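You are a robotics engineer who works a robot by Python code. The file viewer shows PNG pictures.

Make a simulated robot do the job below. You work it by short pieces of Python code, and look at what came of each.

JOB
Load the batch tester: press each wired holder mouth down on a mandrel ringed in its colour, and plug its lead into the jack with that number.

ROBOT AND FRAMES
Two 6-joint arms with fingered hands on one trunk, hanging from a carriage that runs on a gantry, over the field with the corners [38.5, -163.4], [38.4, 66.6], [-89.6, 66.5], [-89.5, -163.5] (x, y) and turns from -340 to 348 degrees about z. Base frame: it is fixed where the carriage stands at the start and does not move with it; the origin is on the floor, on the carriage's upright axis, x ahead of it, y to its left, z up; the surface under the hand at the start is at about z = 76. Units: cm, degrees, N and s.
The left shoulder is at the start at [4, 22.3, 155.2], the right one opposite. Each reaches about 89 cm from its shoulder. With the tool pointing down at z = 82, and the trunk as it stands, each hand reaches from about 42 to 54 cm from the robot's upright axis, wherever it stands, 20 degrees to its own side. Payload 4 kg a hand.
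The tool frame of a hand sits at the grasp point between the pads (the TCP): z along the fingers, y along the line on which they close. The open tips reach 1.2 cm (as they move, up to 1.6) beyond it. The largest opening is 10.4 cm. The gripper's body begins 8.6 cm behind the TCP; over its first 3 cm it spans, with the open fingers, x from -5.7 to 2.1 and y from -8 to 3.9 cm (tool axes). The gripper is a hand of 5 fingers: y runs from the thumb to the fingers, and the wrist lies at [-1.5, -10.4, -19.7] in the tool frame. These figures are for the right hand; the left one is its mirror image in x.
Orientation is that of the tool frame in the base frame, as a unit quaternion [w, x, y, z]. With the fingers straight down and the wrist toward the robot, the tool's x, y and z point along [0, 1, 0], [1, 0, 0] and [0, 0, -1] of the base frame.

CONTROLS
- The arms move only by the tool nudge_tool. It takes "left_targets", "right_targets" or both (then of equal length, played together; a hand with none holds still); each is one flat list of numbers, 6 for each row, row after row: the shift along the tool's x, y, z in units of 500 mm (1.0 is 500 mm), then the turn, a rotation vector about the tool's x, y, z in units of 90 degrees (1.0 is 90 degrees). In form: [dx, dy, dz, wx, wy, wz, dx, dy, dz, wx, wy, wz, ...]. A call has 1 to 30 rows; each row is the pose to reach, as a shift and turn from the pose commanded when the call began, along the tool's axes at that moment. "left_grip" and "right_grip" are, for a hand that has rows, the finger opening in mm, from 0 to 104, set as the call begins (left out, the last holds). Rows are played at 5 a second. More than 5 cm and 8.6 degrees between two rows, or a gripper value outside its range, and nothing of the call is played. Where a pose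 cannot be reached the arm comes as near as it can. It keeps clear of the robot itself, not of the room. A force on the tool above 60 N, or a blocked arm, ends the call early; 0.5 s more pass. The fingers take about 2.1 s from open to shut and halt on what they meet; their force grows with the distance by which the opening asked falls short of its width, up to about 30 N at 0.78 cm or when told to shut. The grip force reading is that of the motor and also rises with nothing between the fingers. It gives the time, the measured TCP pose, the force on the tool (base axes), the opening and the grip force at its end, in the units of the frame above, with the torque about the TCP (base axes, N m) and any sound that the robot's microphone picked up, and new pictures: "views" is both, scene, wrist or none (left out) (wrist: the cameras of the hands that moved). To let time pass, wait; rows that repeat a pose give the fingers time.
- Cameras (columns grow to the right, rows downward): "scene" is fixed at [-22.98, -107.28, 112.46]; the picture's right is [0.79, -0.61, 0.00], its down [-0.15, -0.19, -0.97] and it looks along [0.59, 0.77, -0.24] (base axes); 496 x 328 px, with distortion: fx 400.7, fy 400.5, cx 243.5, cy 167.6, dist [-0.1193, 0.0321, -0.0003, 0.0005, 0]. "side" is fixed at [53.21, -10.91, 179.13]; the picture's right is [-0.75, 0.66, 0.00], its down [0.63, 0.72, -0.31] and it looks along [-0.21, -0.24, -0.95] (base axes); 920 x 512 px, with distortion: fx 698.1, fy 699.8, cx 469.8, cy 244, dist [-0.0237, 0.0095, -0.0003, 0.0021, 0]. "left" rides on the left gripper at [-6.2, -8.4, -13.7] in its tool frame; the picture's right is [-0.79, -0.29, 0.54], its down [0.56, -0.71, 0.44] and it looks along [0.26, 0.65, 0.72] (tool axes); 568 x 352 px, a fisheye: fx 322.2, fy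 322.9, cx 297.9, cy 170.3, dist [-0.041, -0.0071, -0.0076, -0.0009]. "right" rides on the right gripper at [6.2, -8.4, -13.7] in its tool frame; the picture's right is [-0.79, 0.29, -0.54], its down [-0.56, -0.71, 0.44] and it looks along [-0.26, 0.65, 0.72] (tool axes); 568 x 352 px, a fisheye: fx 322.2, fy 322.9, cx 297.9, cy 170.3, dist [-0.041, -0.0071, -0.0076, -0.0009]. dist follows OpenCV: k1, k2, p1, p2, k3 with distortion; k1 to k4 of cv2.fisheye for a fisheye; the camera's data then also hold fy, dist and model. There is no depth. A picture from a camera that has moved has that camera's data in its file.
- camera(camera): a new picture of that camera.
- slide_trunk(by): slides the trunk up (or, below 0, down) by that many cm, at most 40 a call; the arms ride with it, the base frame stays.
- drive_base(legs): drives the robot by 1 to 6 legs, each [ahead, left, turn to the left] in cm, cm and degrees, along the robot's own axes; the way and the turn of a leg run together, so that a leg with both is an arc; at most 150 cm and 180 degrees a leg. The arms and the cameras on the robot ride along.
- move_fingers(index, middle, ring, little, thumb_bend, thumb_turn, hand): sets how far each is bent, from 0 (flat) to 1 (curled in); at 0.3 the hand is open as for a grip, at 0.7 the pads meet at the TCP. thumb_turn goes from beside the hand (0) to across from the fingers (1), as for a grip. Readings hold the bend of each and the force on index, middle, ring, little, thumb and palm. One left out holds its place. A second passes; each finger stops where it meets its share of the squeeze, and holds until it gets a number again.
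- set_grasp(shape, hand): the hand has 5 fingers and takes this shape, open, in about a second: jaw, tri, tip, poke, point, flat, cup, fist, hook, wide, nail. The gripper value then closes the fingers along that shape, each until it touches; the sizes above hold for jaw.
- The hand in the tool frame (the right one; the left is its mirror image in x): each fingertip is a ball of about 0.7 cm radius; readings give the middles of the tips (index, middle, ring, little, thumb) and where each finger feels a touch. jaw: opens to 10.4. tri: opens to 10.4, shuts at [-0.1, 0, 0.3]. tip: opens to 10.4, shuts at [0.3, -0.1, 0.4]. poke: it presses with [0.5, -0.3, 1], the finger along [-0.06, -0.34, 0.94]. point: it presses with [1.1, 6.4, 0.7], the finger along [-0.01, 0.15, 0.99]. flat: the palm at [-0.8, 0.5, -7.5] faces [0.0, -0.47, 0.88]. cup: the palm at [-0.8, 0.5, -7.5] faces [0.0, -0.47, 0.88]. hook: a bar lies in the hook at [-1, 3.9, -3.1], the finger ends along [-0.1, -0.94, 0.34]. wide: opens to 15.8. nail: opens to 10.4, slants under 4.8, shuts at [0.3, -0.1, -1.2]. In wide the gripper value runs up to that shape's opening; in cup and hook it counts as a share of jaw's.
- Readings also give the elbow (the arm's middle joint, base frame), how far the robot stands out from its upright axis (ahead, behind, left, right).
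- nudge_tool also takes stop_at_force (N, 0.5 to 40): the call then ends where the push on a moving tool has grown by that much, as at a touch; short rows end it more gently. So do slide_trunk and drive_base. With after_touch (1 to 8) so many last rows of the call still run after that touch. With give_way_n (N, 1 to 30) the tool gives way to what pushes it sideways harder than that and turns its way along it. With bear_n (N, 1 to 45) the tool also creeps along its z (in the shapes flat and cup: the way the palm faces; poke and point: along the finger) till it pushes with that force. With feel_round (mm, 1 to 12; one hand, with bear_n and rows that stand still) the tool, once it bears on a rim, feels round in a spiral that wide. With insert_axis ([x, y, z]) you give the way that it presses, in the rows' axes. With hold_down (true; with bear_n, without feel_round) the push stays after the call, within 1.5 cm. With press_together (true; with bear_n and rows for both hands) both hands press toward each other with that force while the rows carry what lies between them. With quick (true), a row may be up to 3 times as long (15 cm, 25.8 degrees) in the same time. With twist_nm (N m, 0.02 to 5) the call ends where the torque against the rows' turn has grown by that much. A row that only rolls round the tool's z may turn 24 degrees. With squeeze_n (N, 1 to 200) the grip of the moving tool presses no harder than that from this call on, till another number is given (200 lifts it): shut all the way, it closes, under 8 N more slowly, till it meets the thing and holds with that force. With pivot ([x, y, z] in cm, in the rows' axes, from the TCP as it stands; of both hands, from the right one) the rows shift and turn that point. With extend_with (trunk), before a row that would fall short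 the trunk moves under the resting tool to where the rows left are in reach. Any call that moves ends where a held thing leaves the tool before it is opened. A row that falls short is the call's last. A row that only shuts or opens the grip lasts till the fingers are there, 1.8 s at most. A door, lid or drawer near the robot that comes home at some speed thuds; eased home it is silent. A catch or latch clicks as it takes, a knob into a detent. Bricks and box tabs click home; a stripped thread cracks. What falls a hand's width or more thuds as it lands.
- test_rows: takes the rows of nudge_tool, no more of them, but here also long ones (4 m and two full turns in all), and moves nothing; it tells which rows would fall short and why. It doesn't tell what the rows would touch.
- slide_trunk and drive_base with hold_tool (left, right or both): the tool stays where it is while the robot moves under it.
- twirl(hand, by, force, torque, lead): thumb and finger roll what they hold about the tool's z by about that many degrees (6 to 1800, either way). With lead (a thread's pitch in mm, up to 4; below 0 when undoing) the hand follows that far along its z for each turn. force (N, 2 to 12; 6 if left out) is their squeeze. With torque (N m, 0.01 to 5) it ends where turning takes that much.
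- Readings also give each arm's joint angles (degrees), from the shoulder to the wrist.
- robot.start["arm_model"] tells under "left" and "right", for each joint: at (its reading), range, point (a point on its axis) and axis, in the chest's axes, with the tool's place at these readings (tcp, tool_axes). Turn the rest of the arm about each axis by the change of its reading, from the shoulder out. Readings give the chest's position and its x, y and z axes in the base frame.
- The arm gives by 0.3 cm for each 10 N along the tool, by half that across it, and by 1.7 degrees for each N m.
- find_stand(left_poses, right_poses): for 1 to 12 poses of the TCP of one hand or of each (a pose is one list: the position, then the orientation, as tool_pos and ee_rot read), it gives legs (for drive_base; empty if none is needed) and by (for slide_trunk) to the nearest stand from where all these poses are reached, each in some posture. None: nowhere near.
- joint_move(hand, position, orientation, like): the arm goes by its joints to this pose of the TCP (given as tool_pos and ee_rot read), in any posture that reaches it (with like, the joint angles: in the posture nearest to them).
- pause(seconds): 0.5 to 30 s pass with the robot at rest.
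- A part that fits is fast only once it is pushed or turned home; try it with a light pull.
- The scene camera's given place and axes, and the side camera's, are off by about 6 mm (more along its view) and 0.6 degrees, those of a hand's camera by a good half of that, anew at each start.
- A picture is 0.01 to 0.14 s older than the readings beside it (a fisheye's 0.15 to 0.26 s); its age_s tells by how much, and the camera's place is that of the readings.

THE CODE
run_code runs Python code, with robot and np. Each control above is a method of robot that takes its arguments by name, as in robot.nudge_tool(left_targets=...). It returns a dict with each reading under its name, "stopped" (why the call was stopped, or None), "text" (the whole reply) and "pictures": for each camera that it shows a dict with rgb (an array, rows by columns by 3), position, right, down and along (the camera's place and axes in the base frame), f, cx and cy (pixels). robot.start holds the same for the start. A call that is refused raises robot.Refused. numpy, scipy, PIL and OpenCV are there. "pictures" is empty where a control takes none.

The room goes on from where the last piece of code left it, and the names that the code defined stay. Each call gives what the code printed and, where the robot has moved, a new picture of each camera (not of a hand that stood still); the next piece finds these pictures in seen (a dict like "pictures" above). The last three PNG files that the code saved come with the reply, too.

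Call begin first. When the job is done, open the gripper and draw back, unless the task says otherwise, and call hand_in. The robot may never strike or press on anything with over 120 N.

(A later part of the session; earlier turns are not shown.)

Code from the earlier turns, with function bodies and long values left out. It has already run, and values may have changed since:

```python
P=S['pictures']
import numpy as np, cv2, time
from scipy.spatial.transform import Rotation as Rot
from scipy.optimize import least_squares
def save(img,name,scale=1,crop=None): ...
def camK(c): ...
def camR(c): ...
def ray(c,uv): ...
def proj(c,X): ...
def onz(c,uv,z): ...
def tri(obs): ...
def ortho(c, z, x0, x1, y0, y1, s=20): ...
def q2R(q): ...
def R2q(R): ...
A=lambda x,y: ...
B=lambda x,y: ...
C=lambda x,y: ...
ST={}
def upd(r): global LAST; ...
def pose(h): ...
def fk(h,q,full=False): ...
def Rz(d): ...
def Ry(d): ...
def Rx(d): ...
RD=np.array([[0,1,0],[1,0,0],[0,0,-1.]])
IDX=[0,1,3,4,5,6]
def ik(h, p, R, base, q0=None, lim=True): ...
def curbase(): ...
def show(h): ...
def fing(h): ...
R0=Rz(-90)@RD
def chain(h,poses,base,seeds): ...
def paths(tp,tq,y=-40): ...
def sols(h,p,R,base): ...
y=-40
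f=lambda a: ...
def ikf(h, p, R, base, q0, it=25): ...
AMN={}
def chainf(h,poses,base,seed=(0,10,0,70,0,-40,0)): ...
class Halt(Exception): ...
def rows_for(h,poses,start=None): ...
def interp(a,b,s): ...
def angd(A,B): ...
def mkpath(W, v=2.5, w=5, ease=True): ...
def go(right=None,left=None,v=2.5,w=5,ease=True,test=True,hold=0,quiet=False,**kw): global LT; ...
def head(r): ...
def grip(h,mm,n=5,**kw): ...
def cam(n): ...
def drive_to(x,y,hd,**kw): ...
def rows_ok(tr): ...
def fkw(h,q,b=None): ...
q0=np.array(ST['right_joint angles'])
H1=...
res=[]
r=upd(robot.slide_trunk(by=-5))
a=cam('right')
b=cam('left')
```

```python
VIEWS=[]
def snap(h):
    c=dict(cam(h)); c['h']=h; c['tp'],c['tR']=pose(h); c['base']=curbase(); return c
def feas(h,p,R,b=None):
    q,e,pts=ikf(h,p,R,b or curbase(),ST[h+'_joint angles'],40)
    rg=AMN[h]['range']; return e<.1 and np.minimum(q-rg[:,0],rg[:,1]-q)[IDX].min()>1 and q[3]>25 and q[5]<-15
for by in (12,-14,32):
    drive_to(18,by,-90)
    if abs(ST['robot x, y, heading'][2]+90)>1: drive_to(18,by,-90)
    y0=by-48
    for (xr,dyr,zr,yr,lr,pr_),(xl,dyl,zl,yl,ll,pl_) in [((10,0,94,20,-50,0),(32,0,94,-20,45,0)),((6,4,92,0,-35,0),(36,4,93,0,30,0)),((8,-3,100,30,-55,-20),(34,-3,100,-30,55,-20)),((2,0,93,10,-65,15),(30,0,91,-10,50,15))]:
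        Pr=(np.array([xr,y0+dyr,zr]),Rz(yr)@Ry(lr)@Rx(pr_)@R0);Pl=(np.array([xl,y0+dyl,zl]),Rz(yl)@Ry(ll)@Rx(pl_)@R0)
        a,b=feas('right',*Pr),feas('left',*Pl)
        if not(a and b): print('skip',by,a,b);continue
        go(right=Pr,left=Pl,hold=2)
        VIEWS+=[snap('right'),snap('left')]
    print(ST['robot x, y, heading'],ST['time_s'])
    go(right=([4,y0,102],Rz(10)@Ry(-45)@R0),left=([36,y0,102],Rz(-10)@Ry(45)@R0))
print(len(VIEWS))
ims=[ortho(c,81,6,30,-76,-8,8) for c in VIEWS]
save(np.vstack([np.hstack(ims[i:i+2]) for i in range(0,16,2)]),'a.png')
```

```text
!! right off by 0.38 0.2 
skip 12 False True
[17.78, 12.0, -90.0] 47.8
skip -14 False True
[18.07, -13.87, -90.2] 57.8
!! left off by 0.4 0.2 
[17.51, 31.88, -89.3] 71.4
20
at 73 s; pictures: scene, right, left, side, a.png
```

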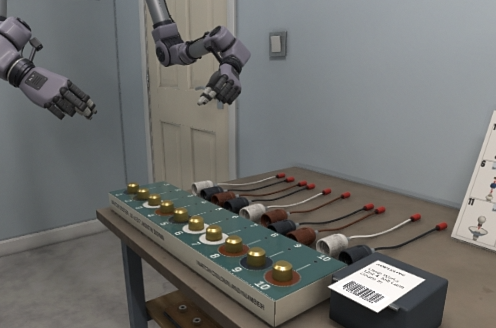

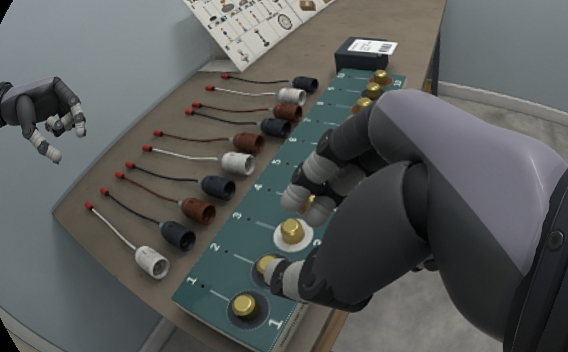

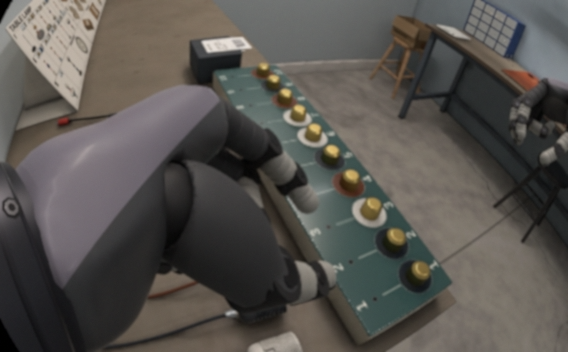

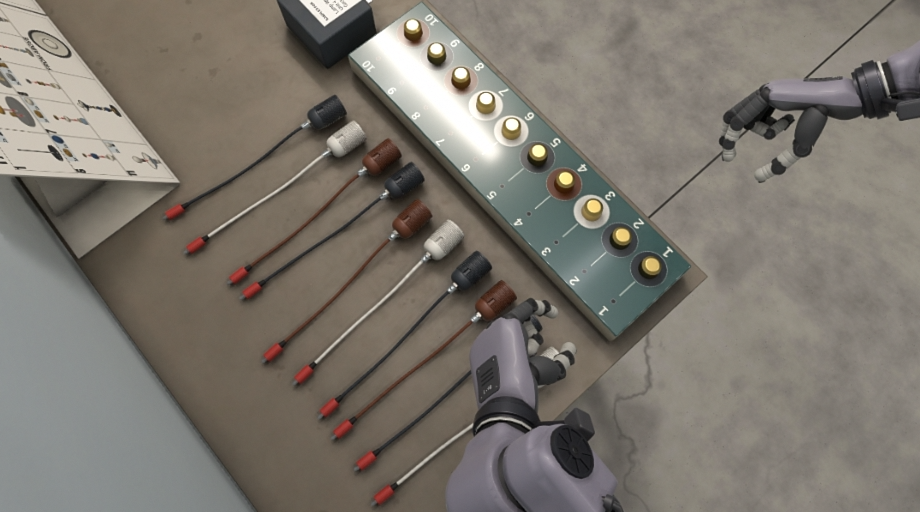

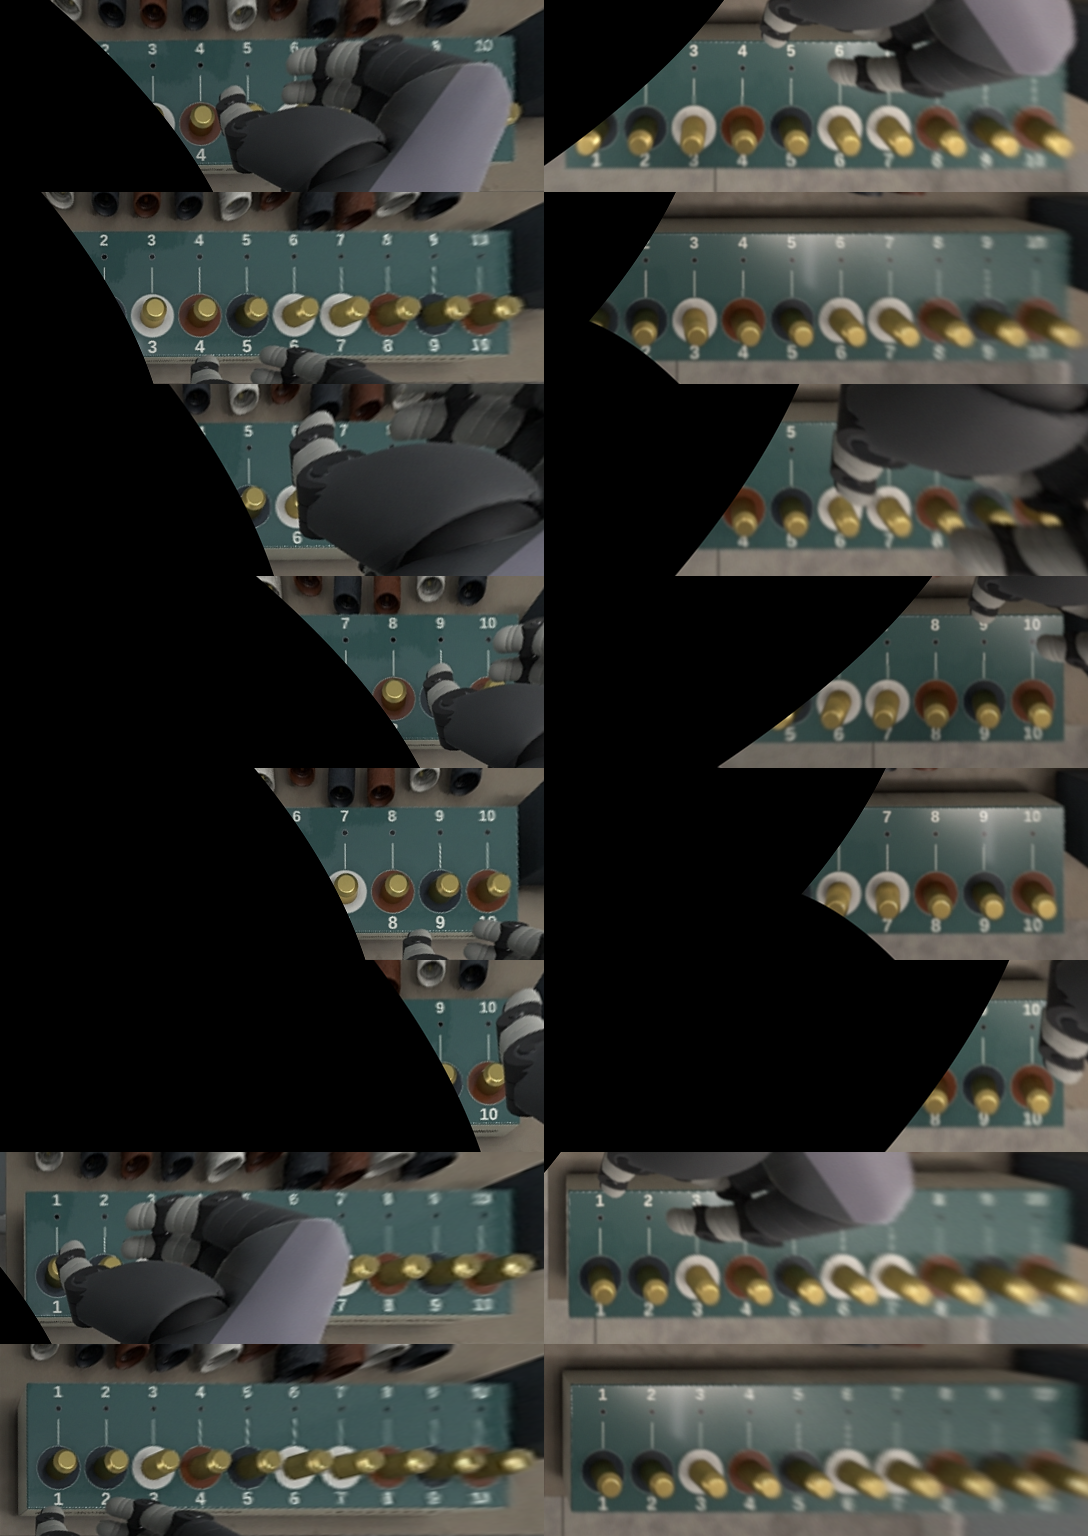

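```python
def patch(c,X,half,s=20):
    im=ortho(c,X[2],X[0]-half,X[0]+half,X[1]-half,X[1]+half,s).astype(float)
    n=im.shape[0]; xs=X[0]+half-np.arange(n)/s; ys=X[1]+half-np.arange(im.shape[1])/s
    return im,xs,ys
def blob(c,X,kind):
    X=np.array(X,float)
    if np.linalg.norm(X-c['position'])>(48 if c.get('h') else 200): return None
    for it in range(2):
        half=(1.0 if it==0 else .75) if kind=='j' else (1.35 if it==0 else 1.15)
        uv=proj(c,X+np.array([[half,half,0],[-half,half,0],[half,-half,0],[-half,-half,0]]))
        H,W=c['rgb'].shape[:2]
        if uv.min()<2 or uv[:,0].max()>W-3 or uv[:,1].max()>H-3: return None
        im,xs,ys=patch(c,X,half); g=im[...,1] if kind=='j' else im[...,0]
        bd=np.concatenate([im[:,0],im[:,-1]]); 
        if np.percentile(bd[:,1]-bd[:,0],8)<8: return None
        bg=np.median(np.r_[g[:,0],g[:,-1]])
        d=cv2.GaussianBlur(bg-g if kind=='j' else g-bg,(0,0),1.5)
        if kind!='j':
            k=int((half-.85)*20); d[:max(k-6*(it==0),1)]=0; d[-max(k-6*(it==0),1):]=0
        if d.max()<(12 if kind=='j' else 40): return None
        w=np.clip(d-d.max()*(.4 if kind=='j' else .15),0,None)
        X=np.array([(w.sum(1)*xs).sum()/w.sum(),(w.sum(0)*ys).sum()/w.sum(),X[2]])
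    return proj(c,X)
F0={}
for i in range(10):
    yy=-15.1-5.95*i
    F0[('j',i)]=np.array([21.8,yy,81]);F0[('u',i)]=np.array([23.8,yy,81]);F0[('d',i)]=np.array([10.7,yy,81])
def collect(F,cams):
    O=[]
    for k,c in enumerate(cams):
        for key,X in F.items():
            u=blob(c,X,key[0])
            if u is not None: O.append((k,key,u))
    return O
def corr(c,x):
    d=dict(c); R=camR(c); d['position']=c['position']+R@x[:3]; R=R@Rot.from_rotvec(np.radians(x[3:6])).as_matrix()
    d['right'],d['down'],d['along']=R.T; return d
keys=list(F0)
def BA(O,cams,F):
    x0=np.r_[np.zeros(12),[F[keys[0]][2]],np.concatenate([F[k][:2] for k in keys])]
    byv={}
    for k,key,u in O: byv.setdefault(k,[]).append((keys.index(key),u))
    def res(x,per=False):
        XY=x[13:].reshape(-1,2);X=np.c_[XY,np.full(len(XY),x[12])];r=[]
        for k,L in byv.items():
            c=corr(cams[k],x[0:6] if cams[k]['h']=='right' else x[6:12])
            r.append((proj(c,X[[l[0] for l in L]])-np.array([l[1] for l in L])).ravel())
        if per: return dict(zip(byv,r))
        return np.concatenate(r+[x[:12]/np.array([.35]*3+[.35]*3+[.35]*6)*.4,(x[13:]-x0[13:])*.01])
    s=least_squares(res,x0,loss='soft_l1',f_scale=.5)
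    return s.x,res(s.x,True)
O=collect(F0,VIEWS);x,rr=BA(O,VIEWS,F0);print(len(O),x[:13])
F1={k:np.r_[x[13:].reshape(-1,2)[i],x[12]] for i,k in enumerate(keys)}
CV=[corr(c,x[0:6] if c['h']=='right' else x[6:12]) for c in VIEWS]
O=collect(F1,CV);x,rr=BA(O,VIEWS,F1);print(len(O),x[:13])
F1={k:np.r_[x[13:].reshape(-1,2)[i],x[12]] for i,k in enumerate(keys)}
for k,r in rr.items(): r=r.reshape(-1,2);print(k,VIEWS[k]['h'],len(r),np.median(r,0),np.median(np.abs(r-np.median(r,0)),0))
for kd in 'jud': print(kd,np.array([F1[(kd,i)][:2] for i in range(10)]).T)
```

```text
100 [ 0.04 -0.09 -0.1   0.02 -0.02  0.23 -0.04  0.01  0.28 -0.06 -0.27 -0.04 81.14]
78 [ 0.09  0.01 -0.13  0.01  0.05  0.25 -0.19 -0.02  0.36 -0.26 -0.07 -0.03 80.97]
0 right 3 [-0.04  0.1 ] [0.05 0.06]
1 left 4 [-0.79  0.27] [0.24 0.11]
2 right 13 [ 0.43 -0.18] [0.29 0.43]
3 left 6 [-0.3  -0.12] [0.05 0.26]
4 right 1 [0.05 0.61] [0. 0.]
5 left 1 [ 1.03 -0.13] [0. 0.]
6 right 3 [-0.2   0.28] [0.19 0.23]
7 left 3 [0.26 0.13] [0.17 0.06]
8 right 6 [-0.34 -0.11] [0.06 0.22]
9 left 3 [ 0.58 -0.24] [0.1  0.04]
10 right 3 [ 0.06 -0.12] [0.06 0.12]
11 left 1 [-0.52  0.62] [0. 0.]
12 right 2 [ 0.19 -0.8 ] [0.3  0.34]
13 left 3 [ 0.68 -0.61] [0.35 0.43]
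14 right 8 [-0.63  0.77] [0.17 0.45]
15 left 2 [0.5  1.04] [0.36 0.63]
16 right 1 [ 0.17 -1.38] [0. 0.]
17 left 2 [-0.42 -0.32] [0.26 0.1 ]
18 right 8 [0.04 0.29] [0.11 0.2 ]
19 left 5 [0.04 0.22] [0.19 0.21]
j [[ 21.97  21.96  21.86  21.87  21.97  22.03  22.06  22.06  22.03  22.02]
 [-15.2  -21.09 -27.02 -32.99 -38.99 -44.9  -51.04 -57.06 -63.04 -69.  ]]
u [[ 24.07  24.16  24.07  23.98  24.13  24.2   24.43  24.17  24.17  24.13]
 [-15.34 -21.05 -26.95 -32.99 -38.89 -44.84 -51.08 -57.02 -63.   -69.03]]
d [[ 10.7   10.7   10.7   10.64  10.68  10.67  11.41  10.72  10.74  10.68]
 [-15.1  -21.05 -27.   -33.01 -38.86 -44.93 -50.69 -57.   -62.98 -69.09]]
at 73 s; pictures: none, as the robot has not moved
```

```python
def blob(c,X,kind):
    X=np.array(X,float)
    if np.linalg.norm(X-c['position'])>(45 if c.get('h') else 200): return None
    H,W=c['rgb'].shape[:2]
    for it in range(2):
        half=.7 if kind=='j' else 1.3
        uv=proj(c,X+np.array([[half,half,0],[-half,half,0],[half,-half,0],[-half,-half,0]]))
        if uv.min()<2 or uv[:,0].max()>W-3 or uv[:,1].max()>H-3: return None
        im,xs,ys=patch(c,X,half); g=im[...,1] if kind=='j' else im[...,0]
        k=0 if kind=='j' else 9
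        im=im[k:len(im)-k];g=g[k:len(g)-k];xs=xs[k:len(xs)-k]
        bd=np.concatenate([im[:,0],im[:,-1],im[0],im[-1]])
        if np.percentile(bd[:,1]-bd[:,0],10)<7: return None
        bg=np.median(np.r_[g[:,0],g[:,-1]])
        d=cv2.GaussianBlur(bg-g if kind=='j' else g-bg,(0,0),1.5)
        if d.max()<(8 if kind=='j' else 35): return None
        w=np.clip(d-d.max()*(.4 if kind=='j' else .15),0,None)
        X=np.array([(w.sum(1)*xs).sum()/w.sum(),(w.sum(0)*ys).sum()/w.sum(),X[2]])
    return proj(c,X)
for i in range(10):
    yy=-15.05-6*i
    F0[('j',i)]=np.array([22.0,yy,81]);F0[('u',i)]=np.array([24.15,yy,81]);F0[('d',i)]=np.array([10.7,yy,81])
CV=[corr(c,x[0:6] if c['h']=='right' else x[6:12]) for c in VIEWS]
O=collect(F0,CV);x,rr=BA(O,VIEWS,F0);print(len(O),x[:13])
F1={k:np.r_[x[13:].reshape(-1,2)[i],x[12]] for i,k in enumerate(keys)}
for k,r in rr.items(): r=r.reshape(-1,2);print(k,VIEWS[k]['h'],len(r),np.median(r,0),np.median(np.abs(r-np.median(r,0)),0))
for kd in 'jud': print(kd,np.array([F1[(kd,i)][:2] for i in range(10)]).T)
for c in VIEWS[:8]: print(c['h'],c['tR'].T@(c['position']-c['tp']),(c['tR'].T@camR(c))[:,2]*100)
CAL={'right':x[:6].copy(),'left':x[6:12].copy()}
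CV=[corr(c,CAL[c['h']]) for c in VIEWS]
def circ(C,r,ax=(0,0,1),n=40):
    ax=np.array(ax,float);ax/=np.linalg.norm(ax);u=np.cross(ax,[.3,.9,.1]);u/=np.linalg.norm(u);v=np.cross(ax,u)
    t=np.linspace(0,2*np.pi,n)[:,None];return np.array(C)+r*(np.cos(t)*u+np.sin(t)*v)
def zoom(c,X,half=40,sc=6,curves=(),col=(0,255,255)):
    u=proj(c,X);x0,y0=int(u[0])-half,int(u[1])-half
    M=np.array([[sc,0,-x0*sc+(sc-1)/2],[0,sc,-y0*sc+(sc-1)/2]],float)
    im=cv2.warpAffine(c['rgb'],M,(2*half*sc,2*half*sc),flags=cv2.INTER_CUBIC)
    for cu in curves:
        p=np.atleast_2d(proj(c,cu))@M[:,:2].T+M[:,2]
        for a in p: cv2.circle(im,(int(a[0]*16),int(a[1]*16)),16,col,-1,cv2.LINE_AA,4)
    return im
ims=[]
for k,i in ((2,3),(8,7),(10,9),(9,7),(14,0),(7,7)):
    X=np.array([14.5,-15.05-6*i,81]);ims.append(zoom(CV[k],X+[0,0,1],40,5,[circ(X,2.6),circ(X,1.25,n=20),circ(X+[0,0,2.6],.9,n=16)]))
save(np.vstack([np.hstack(ims[:3]),np.hstack(ims[3:])]),'a.png')
```

```text
103 [ 0.01 -0.09 -0.11 -0.03 -0.07  0.22 -0.18  0.03  0.31 -0.11  0.01 -0.11 81.15]
0 right 6 [-0.2  -0.12] [0.09 0.14]
1 left 4 [-0.85  0.36] [0.13 0.11]
2 right 16 [ 0.45 -0.11] [0.3  0.27]
3 left 6 [-0.53 -0.37] [0.16 0.24]
4 right 2 [-0.07  0.79] [0.02 0.  ]
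5 left 1 [1.02 0.11] [0. 0.]
6 right 7 [-0.04  0.28] [0.09 0.12]
7 left 3 [0.41 0.21] [0.03 0.19]
8 right 10 [-0.12 -0.18] [0.11 0.13]
9 left 4 [ 0.27 -0.15] [0.02 0.02]
10 right 5 [ 0.1  -0.05] [0.02 0.11]
11 left 1 [-0.73  0.78] [0. 0.]
12 right 5 [ 0.48 -0.52] [0.13 0.13]
13 left 3 [ 0.84 -0.61] [0.49 0.1 ]
14 right 11 [-0.25  0.92] [0.19 0.38]
15 left 2 [0.43 1.48] [0.09 0.19]
16 right 2 [ 0.19 -1.28] [0.09 0.  ]
17 left 2 [-0.2  -0.33] [0.11 0.09]
18 right 8 [0.04 0.36] [0.12 0.32]
19 left 5 [0.13 0.34] [0.25 0.21]
j [[ 22.    22.02  21.91  21.92  22.01  22.08  22.1   22.09  22.08  22.08]
 [-15.15 -21.01 -26.99 -32.93 -38.9  -44.77 -51.02 -57.03 -62.98 -68.92]]
u [[ 24.1   24.09  24.06  24.03  24.15  24.19  24.42  24.17  24.19  24.16]
 [-15.17 -20.97 -26.97 -32.96 -38.82 -44.68 -51.01 -56.98 -62.93 -68.96]]
d [[ 10.63  10.7   10.7   10.76  10.81  10.78  11.06  10.83  10.83  10.77]
 [-15.08 -21.05 -27.05 -32.97 -38.79 -44.83 -50.54 -56.99 -62.96 -69.05]]
right [  6.13  -8.48 -13.5 ] [-25.65  64.63  71.87]
left [ -6.24  -8.61 -13.64] [25.44 64.64 71.94]
right [  6.21  -8.39 -13.58] [-25.78  64.59  71.86]
left [ -6.15  -8.68 -13.78] [25.39 64.92 71.7 ]
right [  6.12  -8.37 -13.51] [-25.64  64.69  71.82]
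left [ -6.    -8.57 -13.78] [25.67 64.57 71.92]
right [  6.21  -8.29 -13.69] [-25.82  64.55  71.88]
left [ -6.18  -8.53 -13.63] [25.77 64.69 71.77]
at 73 s; pictures: a.png
```

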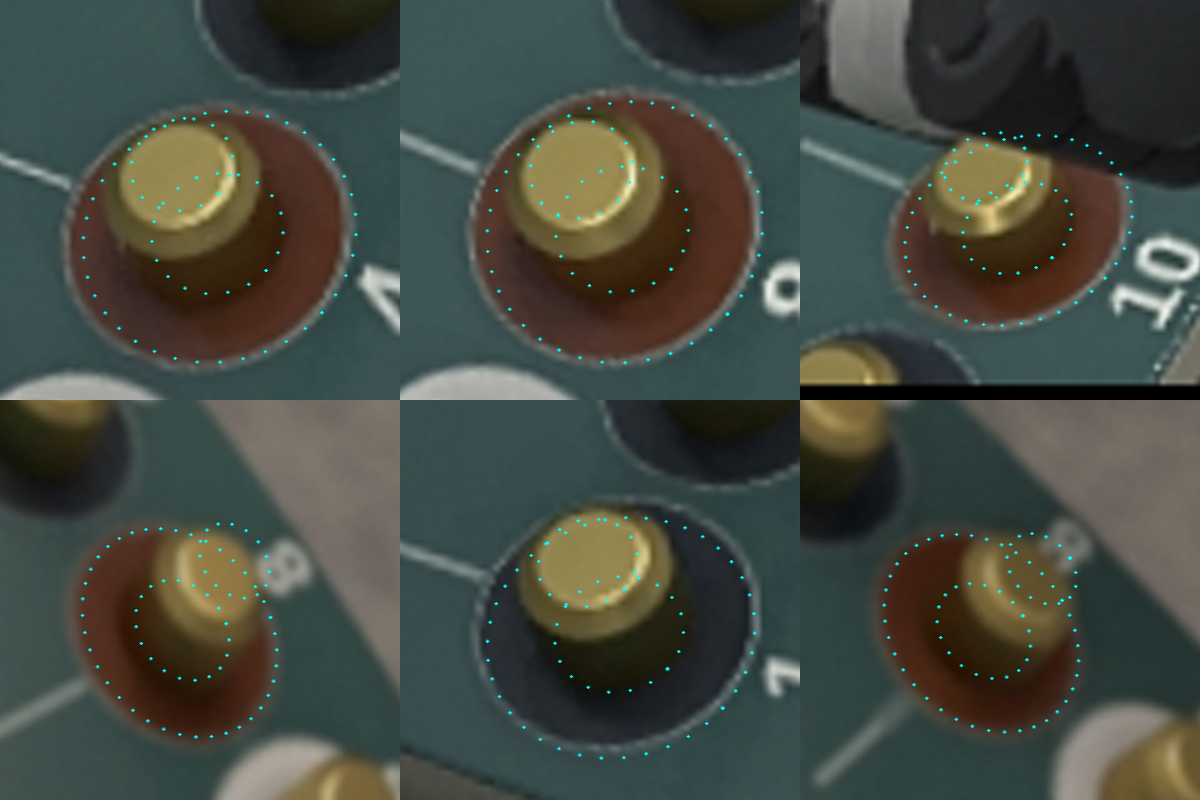

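```python
JACK=[np.array([21.97+.012*i,-15.03-5.99*i,81.1]) for i in range(10)]
MAND=[j+[-7.38,0,0] for j in JACK]
def redmask(im):
    im=im.astype(float);r,g,b=im[...,0],im[...,1],im[...,2]
    return (r>75)&(r>2.3*g)&(g<1.25*b+2)
def redblob(c,X,rad=2.2):
    u=proj(c,X);d=np.linalg.norm(X-c['position']);R=rad/d*c['f']
    H,W=c['rgb'].shape[:2]
    if not(R<u[0]<W-R and R<u[1]<H-R): return None
    n,lab,st,ce=cv2.connectedComponentsWithStats(redmask(c['rgb']).astype(np.uint8))
    k=[i for i in range(1,n) if np.linalg.norm(ce[i]-u)<R*.7 and st[i,4]>15]
    if not k: return None
    return ce[min(k,key=lambda i:np.linalg.norm(ce[i]-u))]
sd=P['side'];sc=P['scene']
plg=[np.array([75-py/15,-5-px/15,77]) for px,py in [(176,164),(253,180),(336,182),(390,187),(483,189),(566,166),(712,213),(761,211),(886,177),(989,186)]]
RV=[c for c in CV if c['h']=='right']+[corr(P['right'],CAL['right']),corr(P['left'],CAL['left'])]
PL=[]
for X in plg:
    ob=[(c,redblob(c,X)) for c in RV];ob=[o for o in ob if o[1] is not None]
    X2,e=tri(ob);PL.append(X2);print(X,X2,len(ob),np.array(e).max().round(2))
```

```text
[ 64.07 -16.73  77.  ] [ 63.93 -16.62  77.32] 7 0.62
[ 63.   -21.87  77.  ] [ 63.08 -21.78  77.19] 7 0.56
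[ 62.87 -27.4   77.  ] [ 63.06 -27.31  77.13] 7 0.6
[ 62.53 -31.    77.  ] [ 62.72 -30.89  77.14] 7 0.6
[ 62.4 -37.2  77. ] [ 62.62 -37.09  77.1 ] 9 0.58
[ 63.93 -42.73  77.  ] [ 63.82 -42.59  77.18] 7 0.53
[ 60.8  -52.47  77.  ] [ 60.91 -52.3   76.98] 8 1.0
[ 60.93 -55.73  77.  ] [ 61.88 -55.7   76.75] 5 0.16
[ 63.2  -64.07  77.  ] [ 64.26 -64.21  76.63] 6 0.18
[ 62.6  -70.93  77.  ] [ 64.06 -71.2   76.41] 4 0.21
at 73 s; pictures: none, as the robot has not moved
```

```python
ZT=76.1
ob=[]
for i in range(10):
    ob.append((np.r_[MAND[i][:2],83.6],None))
tops=[(1054,797),(966,709),(881,620),(797,535),(715,455),(635,372),None,None,None,(340,75)]
jk=[(939,903),(853,814),(768,727),(686,641),(606,558),(529,476),(452,397),None,None,(236,175)]
Xs=[];Us=[]
for i in range(10):
    if tops[i]: Xs.append(np.r_[MAND[i][:2],83.6]);Us.append(B(*tops[i]))
    if jk[i]: Xs.append(JACK[i]);Us.append(B(*jk[i]))
for X in PL:
    X=onz(sd,redblob(sd,X),76.9)*0+X
    Xs.append(X);Us.append(redblob(sd,X))
Xs=np.array(Xs);Us=np.array(Us)
s=least_squares(lambda x:np.r_[(proj(corr(sd,x),Xs)-Us).ravel(),x/np.array([.6,.6,1,.6,.6,.6])*.5],np.zeros(6),loss='soft_l1',f_scale=.5)
print(s.x,np.abs(s.fun).round(1));CAL['side']=s.x
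SD=corr(sd,s.x)
im=ortho(SD,78,26,42,-74,-10,20)
for yy in range(-74,-9): cv2.line(im,(int((-10-yy)*20),0),(int((-10-yy)*20),14 if yy%5==0 else 6),(0,255,255),1)
for xx in range(26,43): cv2.line(im,(0,int((42-xx)*20)),(14 if xx%5==0 else 6,int((42-xx)*20)),(0,255,255),1)
save(im,'a.png',1)
save(np.hstack([zoom(CV[18],[35,-21,78],50,5),zoom(CV[14],[35,-21,78],50,5),zoom(CV[2],[33,-33,78],50,5)]),'b.png')
```

```text
Traceback (most recent call last):
  File "code17", line 13, in <module>
    X=onz(sd,redblob(sd,X),76.9)*0+X
      ~~~^^^^^^^^^^^^^^^^^^^^^^^
ValueError: cannot reshape array of size 1 into shape (1,2)
at 73 s; pictures: none, as the robot has not moved
```

```python
print([sd['rgb'][int(u[1]),int(u[0])].tolist() for u in proj(sd,np.array(plg))], sd['rgb'][300,500],sd['rgb'][220,415])
print([CV[18]['rgb'][int(u[1]),int(u[0])].tolist() for u in proj(CV[18],np.array(PL[:4]))],[CV[18]['rgb'][int(u[1]),int(u[0])].tolist() for u in proj(CV[18],np.array([[33,-27,79.5]]))])
Xs=[];Us=[]
for i in range(10):
    if tops[i]: Xs.append(np.r_[MAND[i][:2],83.6]);Us.append(B(*tops[i]))
    if jk[i]: Xs.append(JACK[i]);Us.append(B(*jk[i]))
for X,X0 in zip(PL,plg):
    Xs.append(X);Us.append(proj(sd,X0))
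Xs=np.array(Xs);Us=np.array(Us)
s=least_squares(lambda x:np.r_[(proj(corr(sd,x),Xs)-Us).ravel(),x/np.array([.6,.6,1,.6,.6,.6])*.5],np.zeros(6),loss='soft_l1',f_scale=.5)
print(s.x,np.abs(s.fun).round(1));CAL['side']=s.x
SD=corr(sd,s.x)
im=ortho(SD,78,26,42,-74,-10,20)
for yy in range(-74,-9): cv2.line(im,(int((-10-yy)*20),0),(int((-10-yy)*20),14 if yy%5==0 else 6),(0,255,255),1)
for xx in range(26,43): cv2.line(im,(0,int((42-xx)*20)),(14 if xx%5==0 else 6,int((42-xx)*20)),(0,255,255),1)
save(im,'a.png',1)
save(np.hstack([zoom(CV[18],[35,-21,78],50,5),zoom(CV[14],[35,-21,78],50,5),zoom(CV[2],[33,-33,78],50,5)]),'b.png')
```

```text
[[157, 59, 54], [162, 62, 57], [158, 60, 55], [159, 60, 55], [162, 61, 57], [157, 59, 54], [162, 62, 57], [161, 63, 58], [157, 60, 55], [157, 59, 54]] [78 49 37] [58 34 24]
[[129, 52, 49], [82, 83, 82], [124, 48, 45], [120, 43, 40]] [[80, 54, 45]]
[ 0.05 -0.65 -1.15 -0.3   0.05 -0.18] [0.4 0.9 1.1 0.5 0.4 1.3 1.  0.3 0.2 0.5 0.5 0.1 0.3 0.3 0.2 0.4 0.6 1.1 0.  0.4 0.9 0.1 0.  0.8 0.6 0.9 0.3 0.9 1.4 0.3 0.5 2.6 0.5 1.3 0.7 0.5 0.4 0.2 0.2
 0.2 1.9 1.  1.4 0.8 3.  4.  3.4 4.  5.  5.7 0.  0.5 0.6 0.2 0.  0.1]
at 73 s; pictures: a.png, b.png
```

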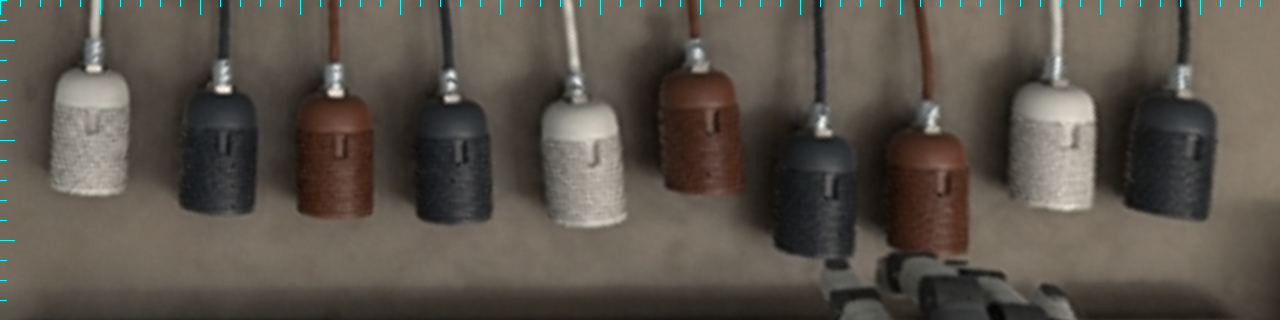

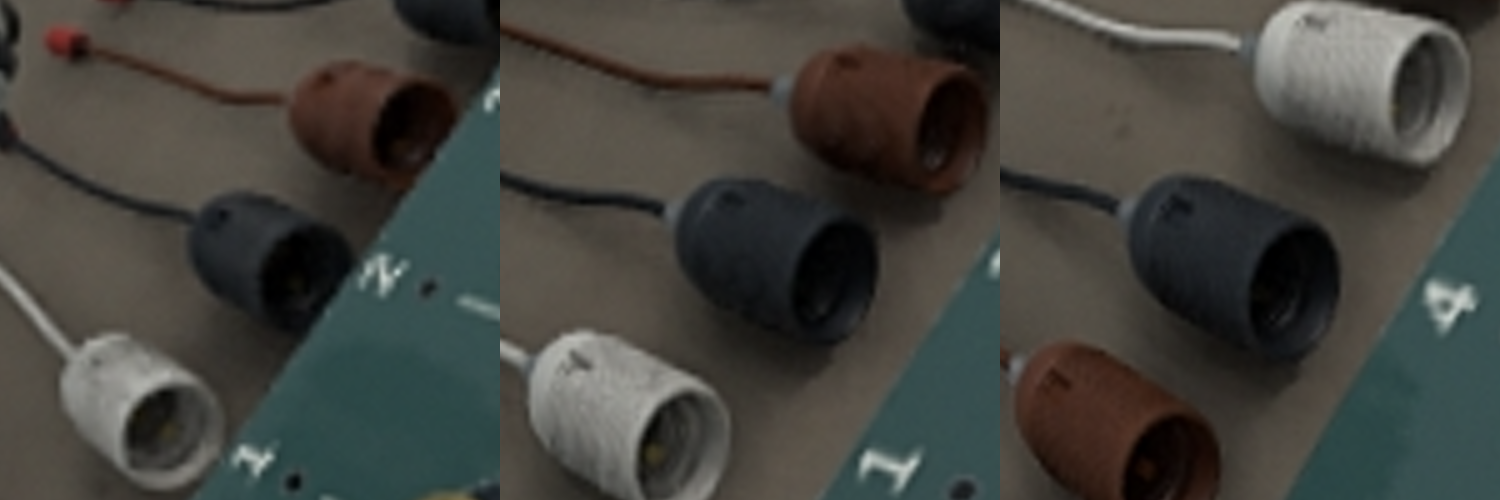

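```python
HP={'A':((89,189),(94,68)),'B':((217,208),(223,87)),'C':((335,211),(334,91)),'D':((455,217),(450,97)),'E':((587,220),(577,98)),'F':((705,188),(697,69)),'G':((814,252),(819,132)),'H':((927,249),(928,128)),'I':((1050,204),(1055,81)),'J':((1167,213),(1179,92))}
HOLD={}
for k,(m,t) in HP.items():
    m=np.array([42-m[1]/20,-10-m[0]/20,78.0]);t=np.array([42-t[1]/20,-10-t[0]/20,78.0]);u=(t-m)/np.linalg.norm(t-m)
    HOLD[k]=(m,u);print(k,m,round(np.degrees(np.arctan2(u[1],u[0])),1))
def hcurves(m,u): return [circ(m,1.9,u,28),circ(m+4.2*u,1.9,u,20),circ(m+6*u,.55,u,8),circ(m+7.5*u,.45,u,8)]
ims=[]
for k,n in ((18,'A'),(14,'B'),(15,'B'),(2,'E'),(0,'E'),(8,'I'),(6,'J'),(10,'I')):
    m,u=HOLD[n];ims.append(zoom(CV[k],m+3*u,40,4,hcurves(m,u)))
save(np.vstack([np.hstack(ims[:4]),np.hstack(ims[4:])]),'a.png')
```

```text
A [ 32.55 -14.45  78.  ] -2.4
B [ 31.6  -20.85  78.  ] -2.8
C [ 31.45 -26.75  78.  ] 0.5
D [ 31.15 -32.75  78.  ] 2.4
E [ 31.   -39.35  78.  ] 4.7
F [ 32.6  -45.25  78.  ] 3.8
G [ 29.4 -50.7  78. ] -2.4
H [ 29.55 -56.35  78.  ] -0.5
I [ 31.8 -62.5  78. ] -2.3
J [ 31.35 -68.35  78.  ] -5.7
at 73 s; pictures: a.png
```

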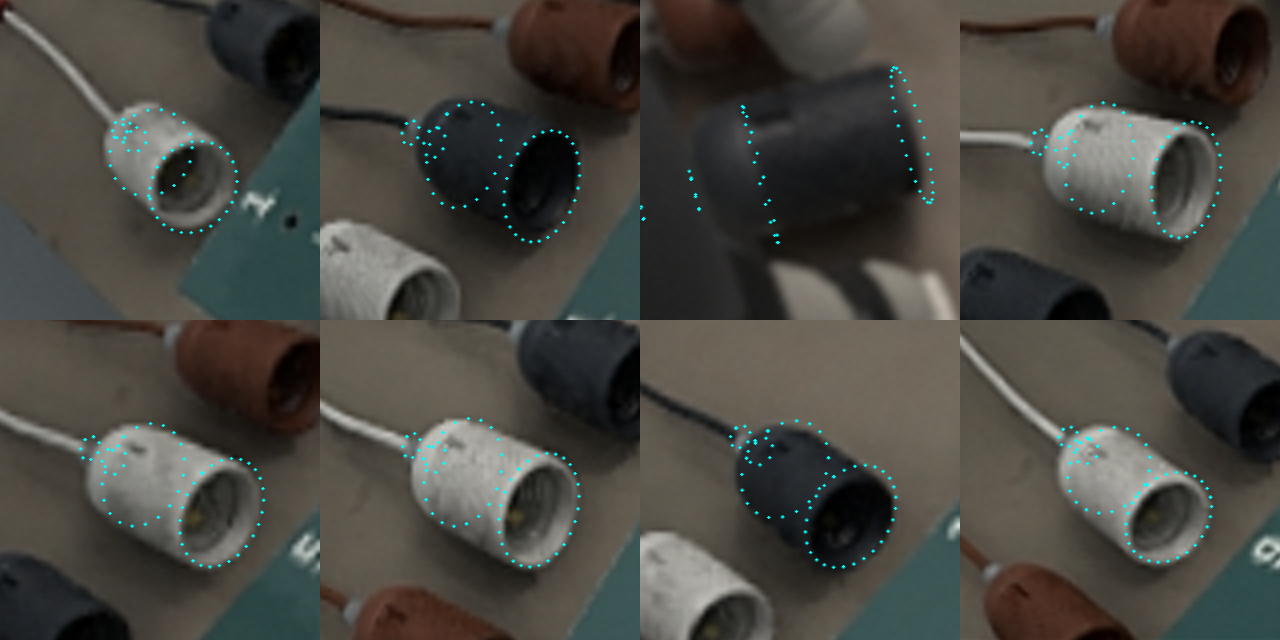

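```python
def planeview(c,O,U,V,u0,u1,v0,v1,s=30,grid=True):
    us=np.arange(u0,u1,1/s);vs=np.arange(v0,v1,1/s);A_,B_=np.meshgrid(us,vs)
    X=np.array(O)+A_.reshape(-1,1)*U+B_.reshape(-1,1)*V
    uv=proj(c,X).reshape(A_.shape+(2,)).astype(np.float32)
    im=cv2.remap(c['rgb'],uv[...,0],uv[...,1],cv2.INTER_CUBIC)
    if grid:
        for a in range(int(np.ceil(u0)),int(u1)+1):
            for b in range(int(np.ceil(v0)),int(v1)+1):
                cv2.circle(im,(int(round((a-u0)*s)),int(round((b-v0)*s))),2 if a==0 or b==0 else 1,(0,255,255) if (a or b) else (255,255,0),-1)
    return im
def snap(h):
    r=robot.camera(camera=h); c=r['pictures'][h]
    if h in CAL: c=corr(c,CAL[h])
    else: c=dict(c)
    c['h']=h; return c
print([k for k in robot.camera(camera='right')])
grip('right',46,6)
go(right=([10,-16,102],Rz(10)@Ry(-65)@R0),left=([30,-18,104],Rz(-10)@Ry(45)@R0),hold=2)
fing('right');fing('left')
s_=snap('side');l_=snap('left');r_=snap('right')
p,R=pose('right');p2,R2=pose('left')
save(np.hstack([planeview(s_,p+.3*R[:,0],R[:,1],R[:,2],-8,8,-12,3),planeview(l_,p+.3*R[:,0],R[:,1],R[:,2],-8,8,-12,3),planeview(r_,p2-.3*R2[:,0],R2[:,1],R2[:,2],-8,8,-12,3)]),'a.png')
```

```text
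['stopped', 'text', 'taken', 'pictures']
right tri bend [0.52, 0.52, 0.95, 0.96, 0.53, 1.0] ff [0.0, 0.0, 0.0, 0.1, 0.1, 0.0] tips [[0.86, 3.0, 0.4], [-0.99, 3.0, 0.35], [-2.63, -0.67, -5.46], [-4.17, -0.91, -6.22], [0.04, -3.02, 0.3]] w 4.55
left tip bend [0.59, 0.93, 0.95, 0.96, 0.61, 1.0] ff [0.0, 0.0, 0.0, 0.0, 0.0, 0.1] tips [[-0.67, 2.09, 0.38], [0.98, -0.38, -4.72], [2.59, -0.71, -5.55], [4.16, -0.9, -6.07], [0.01, -2.26, 0.38]] w 2.65
at 77 s; pictures: scene, right, left, side, a.png
```

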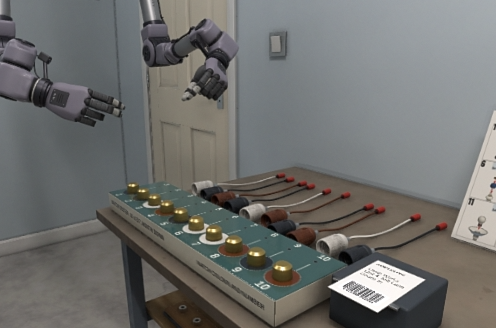

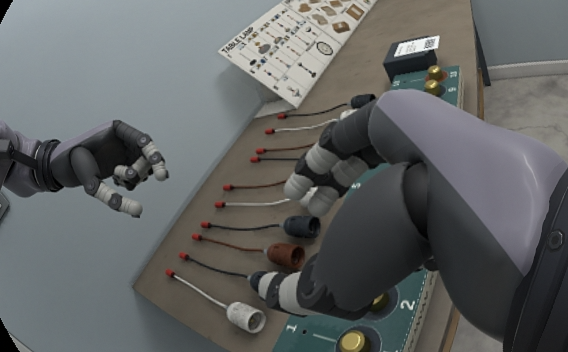

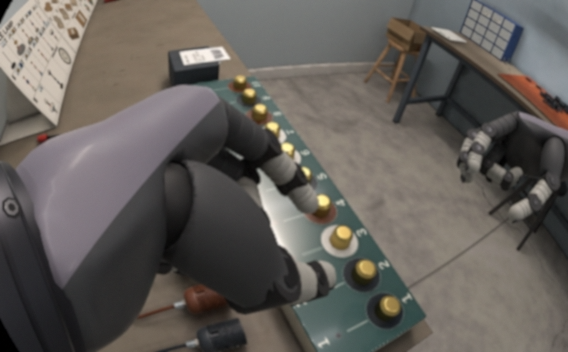

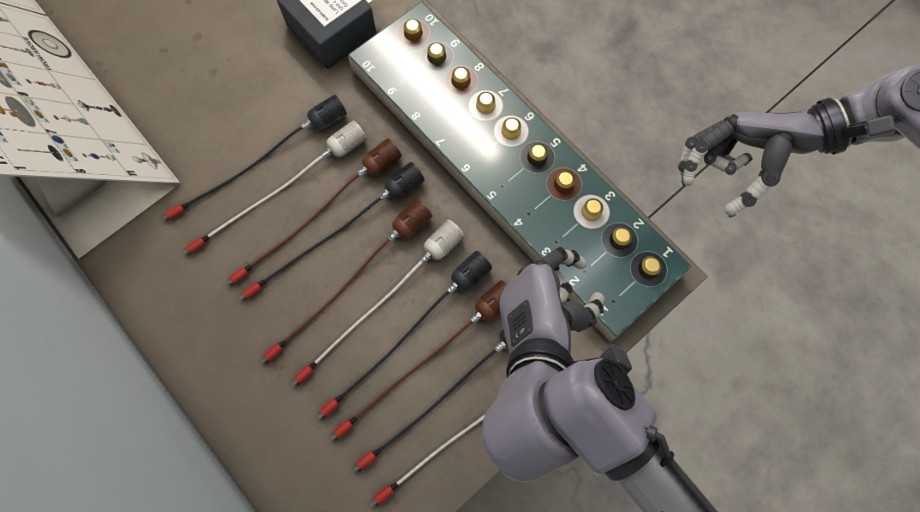

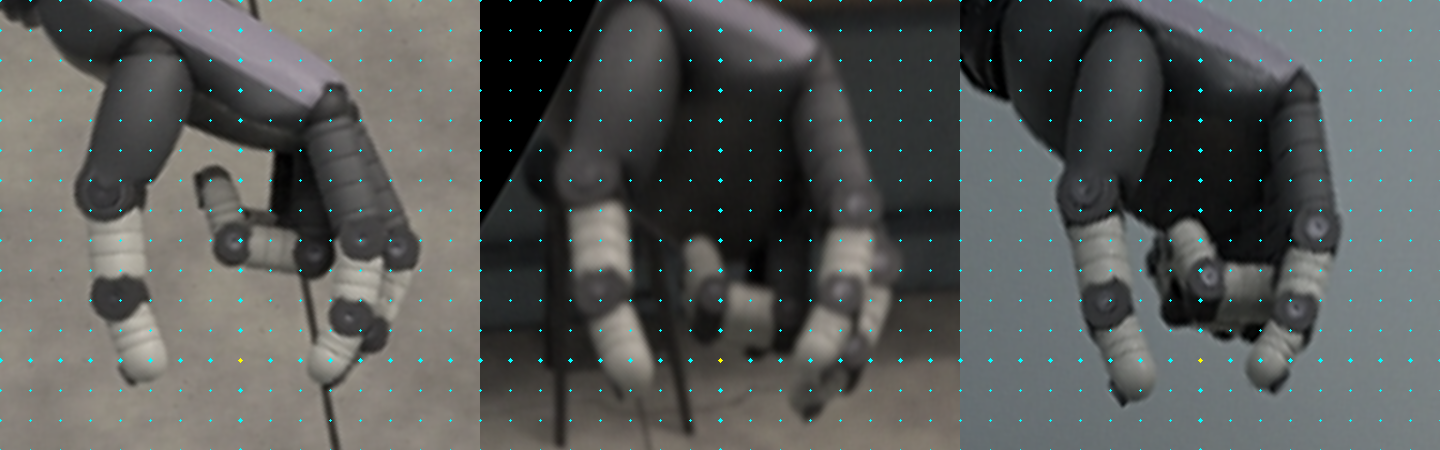

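```python
lib4=r'''
def Tb(b): return Rz(b[2]),np.array([b[0],b[1],b[3]])
def remap(P_,S,b=None):
    Ra,ta=Tb(S);Rb,tb=Tb(b or curbase());M=Rb@Ra.T
    return (M@(np.array(P_[0])-ta)+tb,M@P_[1])
def relpose(p,R): return remap((np.array(p,float),R),(0,0,0,0))
def trunk_to(z,**kw):
    d=z-ST['chest position'][2]
    if abs(d)>.3:
        r=upd(robot.slide_trunk(by=float(d),**kw))
        if r['stopped']: raise Halt(r['text'])
def stand(x,y,hd,tol=1.0,**kw):
    drive_to(x,y,hd,**kw)
    b=curbase()
    if abs(b[2]-hd)>tol or np.hypot(b[0]-x,b[1]-y)>tol: drive_to(x,y,hd,**kw)
def fine(h,P_,n=2,tol=.06):
    for i in range(n):
        if np.linalg.norm(pose(h)[0]-P_[0])<tol and angd(pose(h)[1],P_[1])<.4: break
        go(**{h:P_},test=False,ease=False,hold=1)
GP=np.array([-.05,0,.38]); SG=3.3
def pickpose(n,up=0,lean=30):
    m,u=HOLD[n]; R=Rz(np.degrees(np.arctan2(u[1],u[0])))@Ry(lean)@R0
    return (m+SG*u-R@GP+[0,0,up],R)
def S1(n): return (25,HOLD[n][0][1]+60,-30,146)
LPARK=([31,18,-46],Rx(-30)@RD)
'''
open('lib4.py','w').write(lib4); exec(lib4)
for k in HOLD: HOLD[k]=(HOLD[k][0]+[.1,0,0],HOLD[k][1])
n='B';S=S1(n)
a=chainf('right',[pickpose(n,18),pickpose(n,8),pickpose(n)],S);print(f(a))
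print(ikf('left',*relpose(*LPARK),curbase(),ST['left_joint angles']))
go(left=relpose(*LPARK))
go(right=remap(pickpose(n,18),S))
show('right');show('left')
```

```text
([18.0, 63.0, 30.0], [[7, 10, 83, -36, -94, 50], [18, 7, 31, -46, -63, 77]])
(array([-31.03,   4.49,   0.  , 133.74,  28.19, -62.8 ,  10.1 ]), np.float64(2.4991472677684606e-05), array([[ 32.8 ,  28.07, 150.25],
       [ 39.86,  28.15, 150.25],
       [ 42.37,  43.28, 119.3 ],
       [ 42.13,  32.97, 118.51],
       [ 46.92,  11.69, 120.58],
       [ 44.76,   8.35, 116.78]]))
right p [-29.24  -7.61 100.77] x [ 0.41 -0.76 -0.5 ] y [-0.88 -0.47 -0.  ] z [-0.23  0.44 -0.86] w 4.55 gf 0.0 F [-0.2, -0.7, -1.0] T [0.0, 0.02, -0.05] q [7.1, 10.7, 0.0, 82.8, -35.4, -93.8, 49.6] elb [-10.87, 20.31, 117.02]
left p [ 36.18   1.07 104.2 ] x [ 0.87  0.   -0.49] y [ 0. -1. -0.] z [-0.49 -0.   -0.87] w 2.65 gf 0.0 F [0.4, -0.4, 0.7] T [0.01, -0.01, -0.02] q [-30.2, 4.7, 0.0, 133.4, 28.5, -63.5, 9.8] elb [42.87, 43.21, 119.13]
at 86 s; pictures: scene, right, left, side
```

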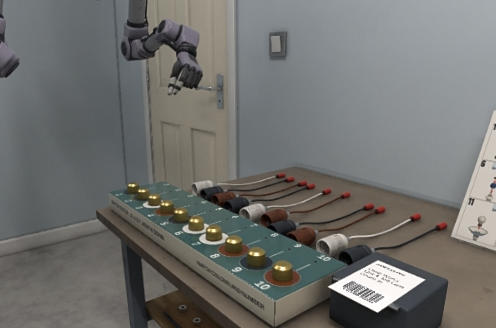

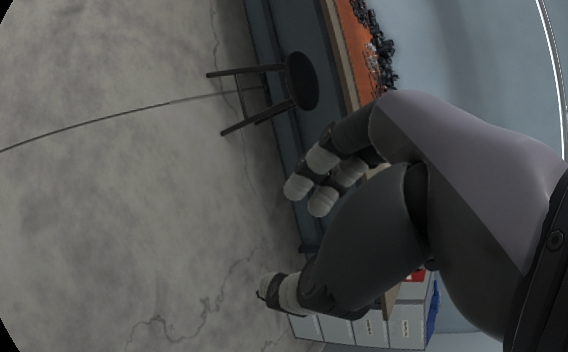

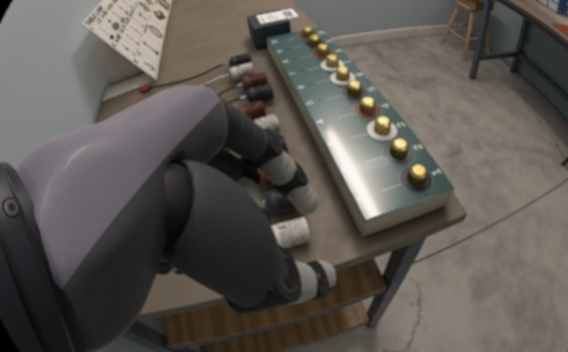

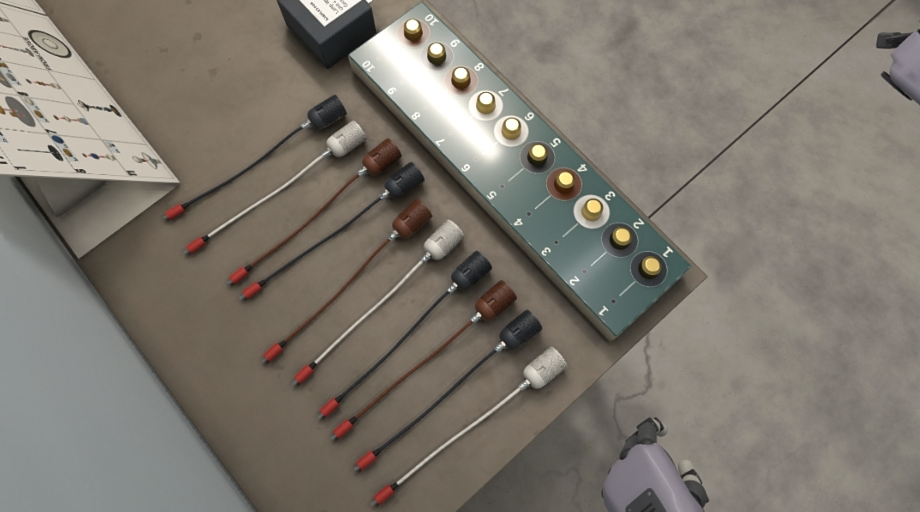

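```python
def S1(n): return (25,HOLD[n][0][1]+58,-30,143)
S=S1(n)
print(f(chainf('right',[pickpose(n,18),pickpose(n,8),pickpose(n)],S)))
stand(*S[:3]);trunk_to(S[3]);print(curbase(),ST['stands out'])
grip('right',43,4)
go(right=pickpose(n,6),hold=1);fine('right',pickpose(n,6))
show('right');fing('right')
c=snap('right');m,u=HOLD[n]
save(zoom(c,m+4*u,110,4,hcurves(m,u)+hcurves(*HOLD['A'])),'a.png')
```

```text
([16.0, 71.0, 23.0], [[5, 8, 91, -38, -99, 46], [11, 6, 49, -43, -71, 70]])
(24.49, 36.99, -29.9, 143.06) [48.2, 16.8, 34.2, 53.3]
right p [ 35.26 -21.09  84.5 ] x [ 0.87 -0.04 -0.5 ] y [-0.04 -1.    0.01] z [-0.5   0.02 -0.87] w 4.35 gf 0.1 F [-0.5, -0.2, 0.6] T [0.02, -0.03, -0.02] q [6.4, 5.8, 0.0, 67.4, -41.2, -81.4, 60.6] elb [21.3, 9.29, 109.4]
right tri bend [0.54, 0.54, 0.95, 0.96, 0.53, 1.0] ff [0.0, 0.0, 0.0, 0.0, 0.1, 0.1] tips [[0.77, 2.84, 0.4], [-0.98, 2.77, 0.5], [-2.63, -0.67, -5.46], [-4.19, -0.98, -6.12], [0.0, -2.98, 0.3]] w 4.35
at 95 s; pictures: scene, right, left, side, a.png
```

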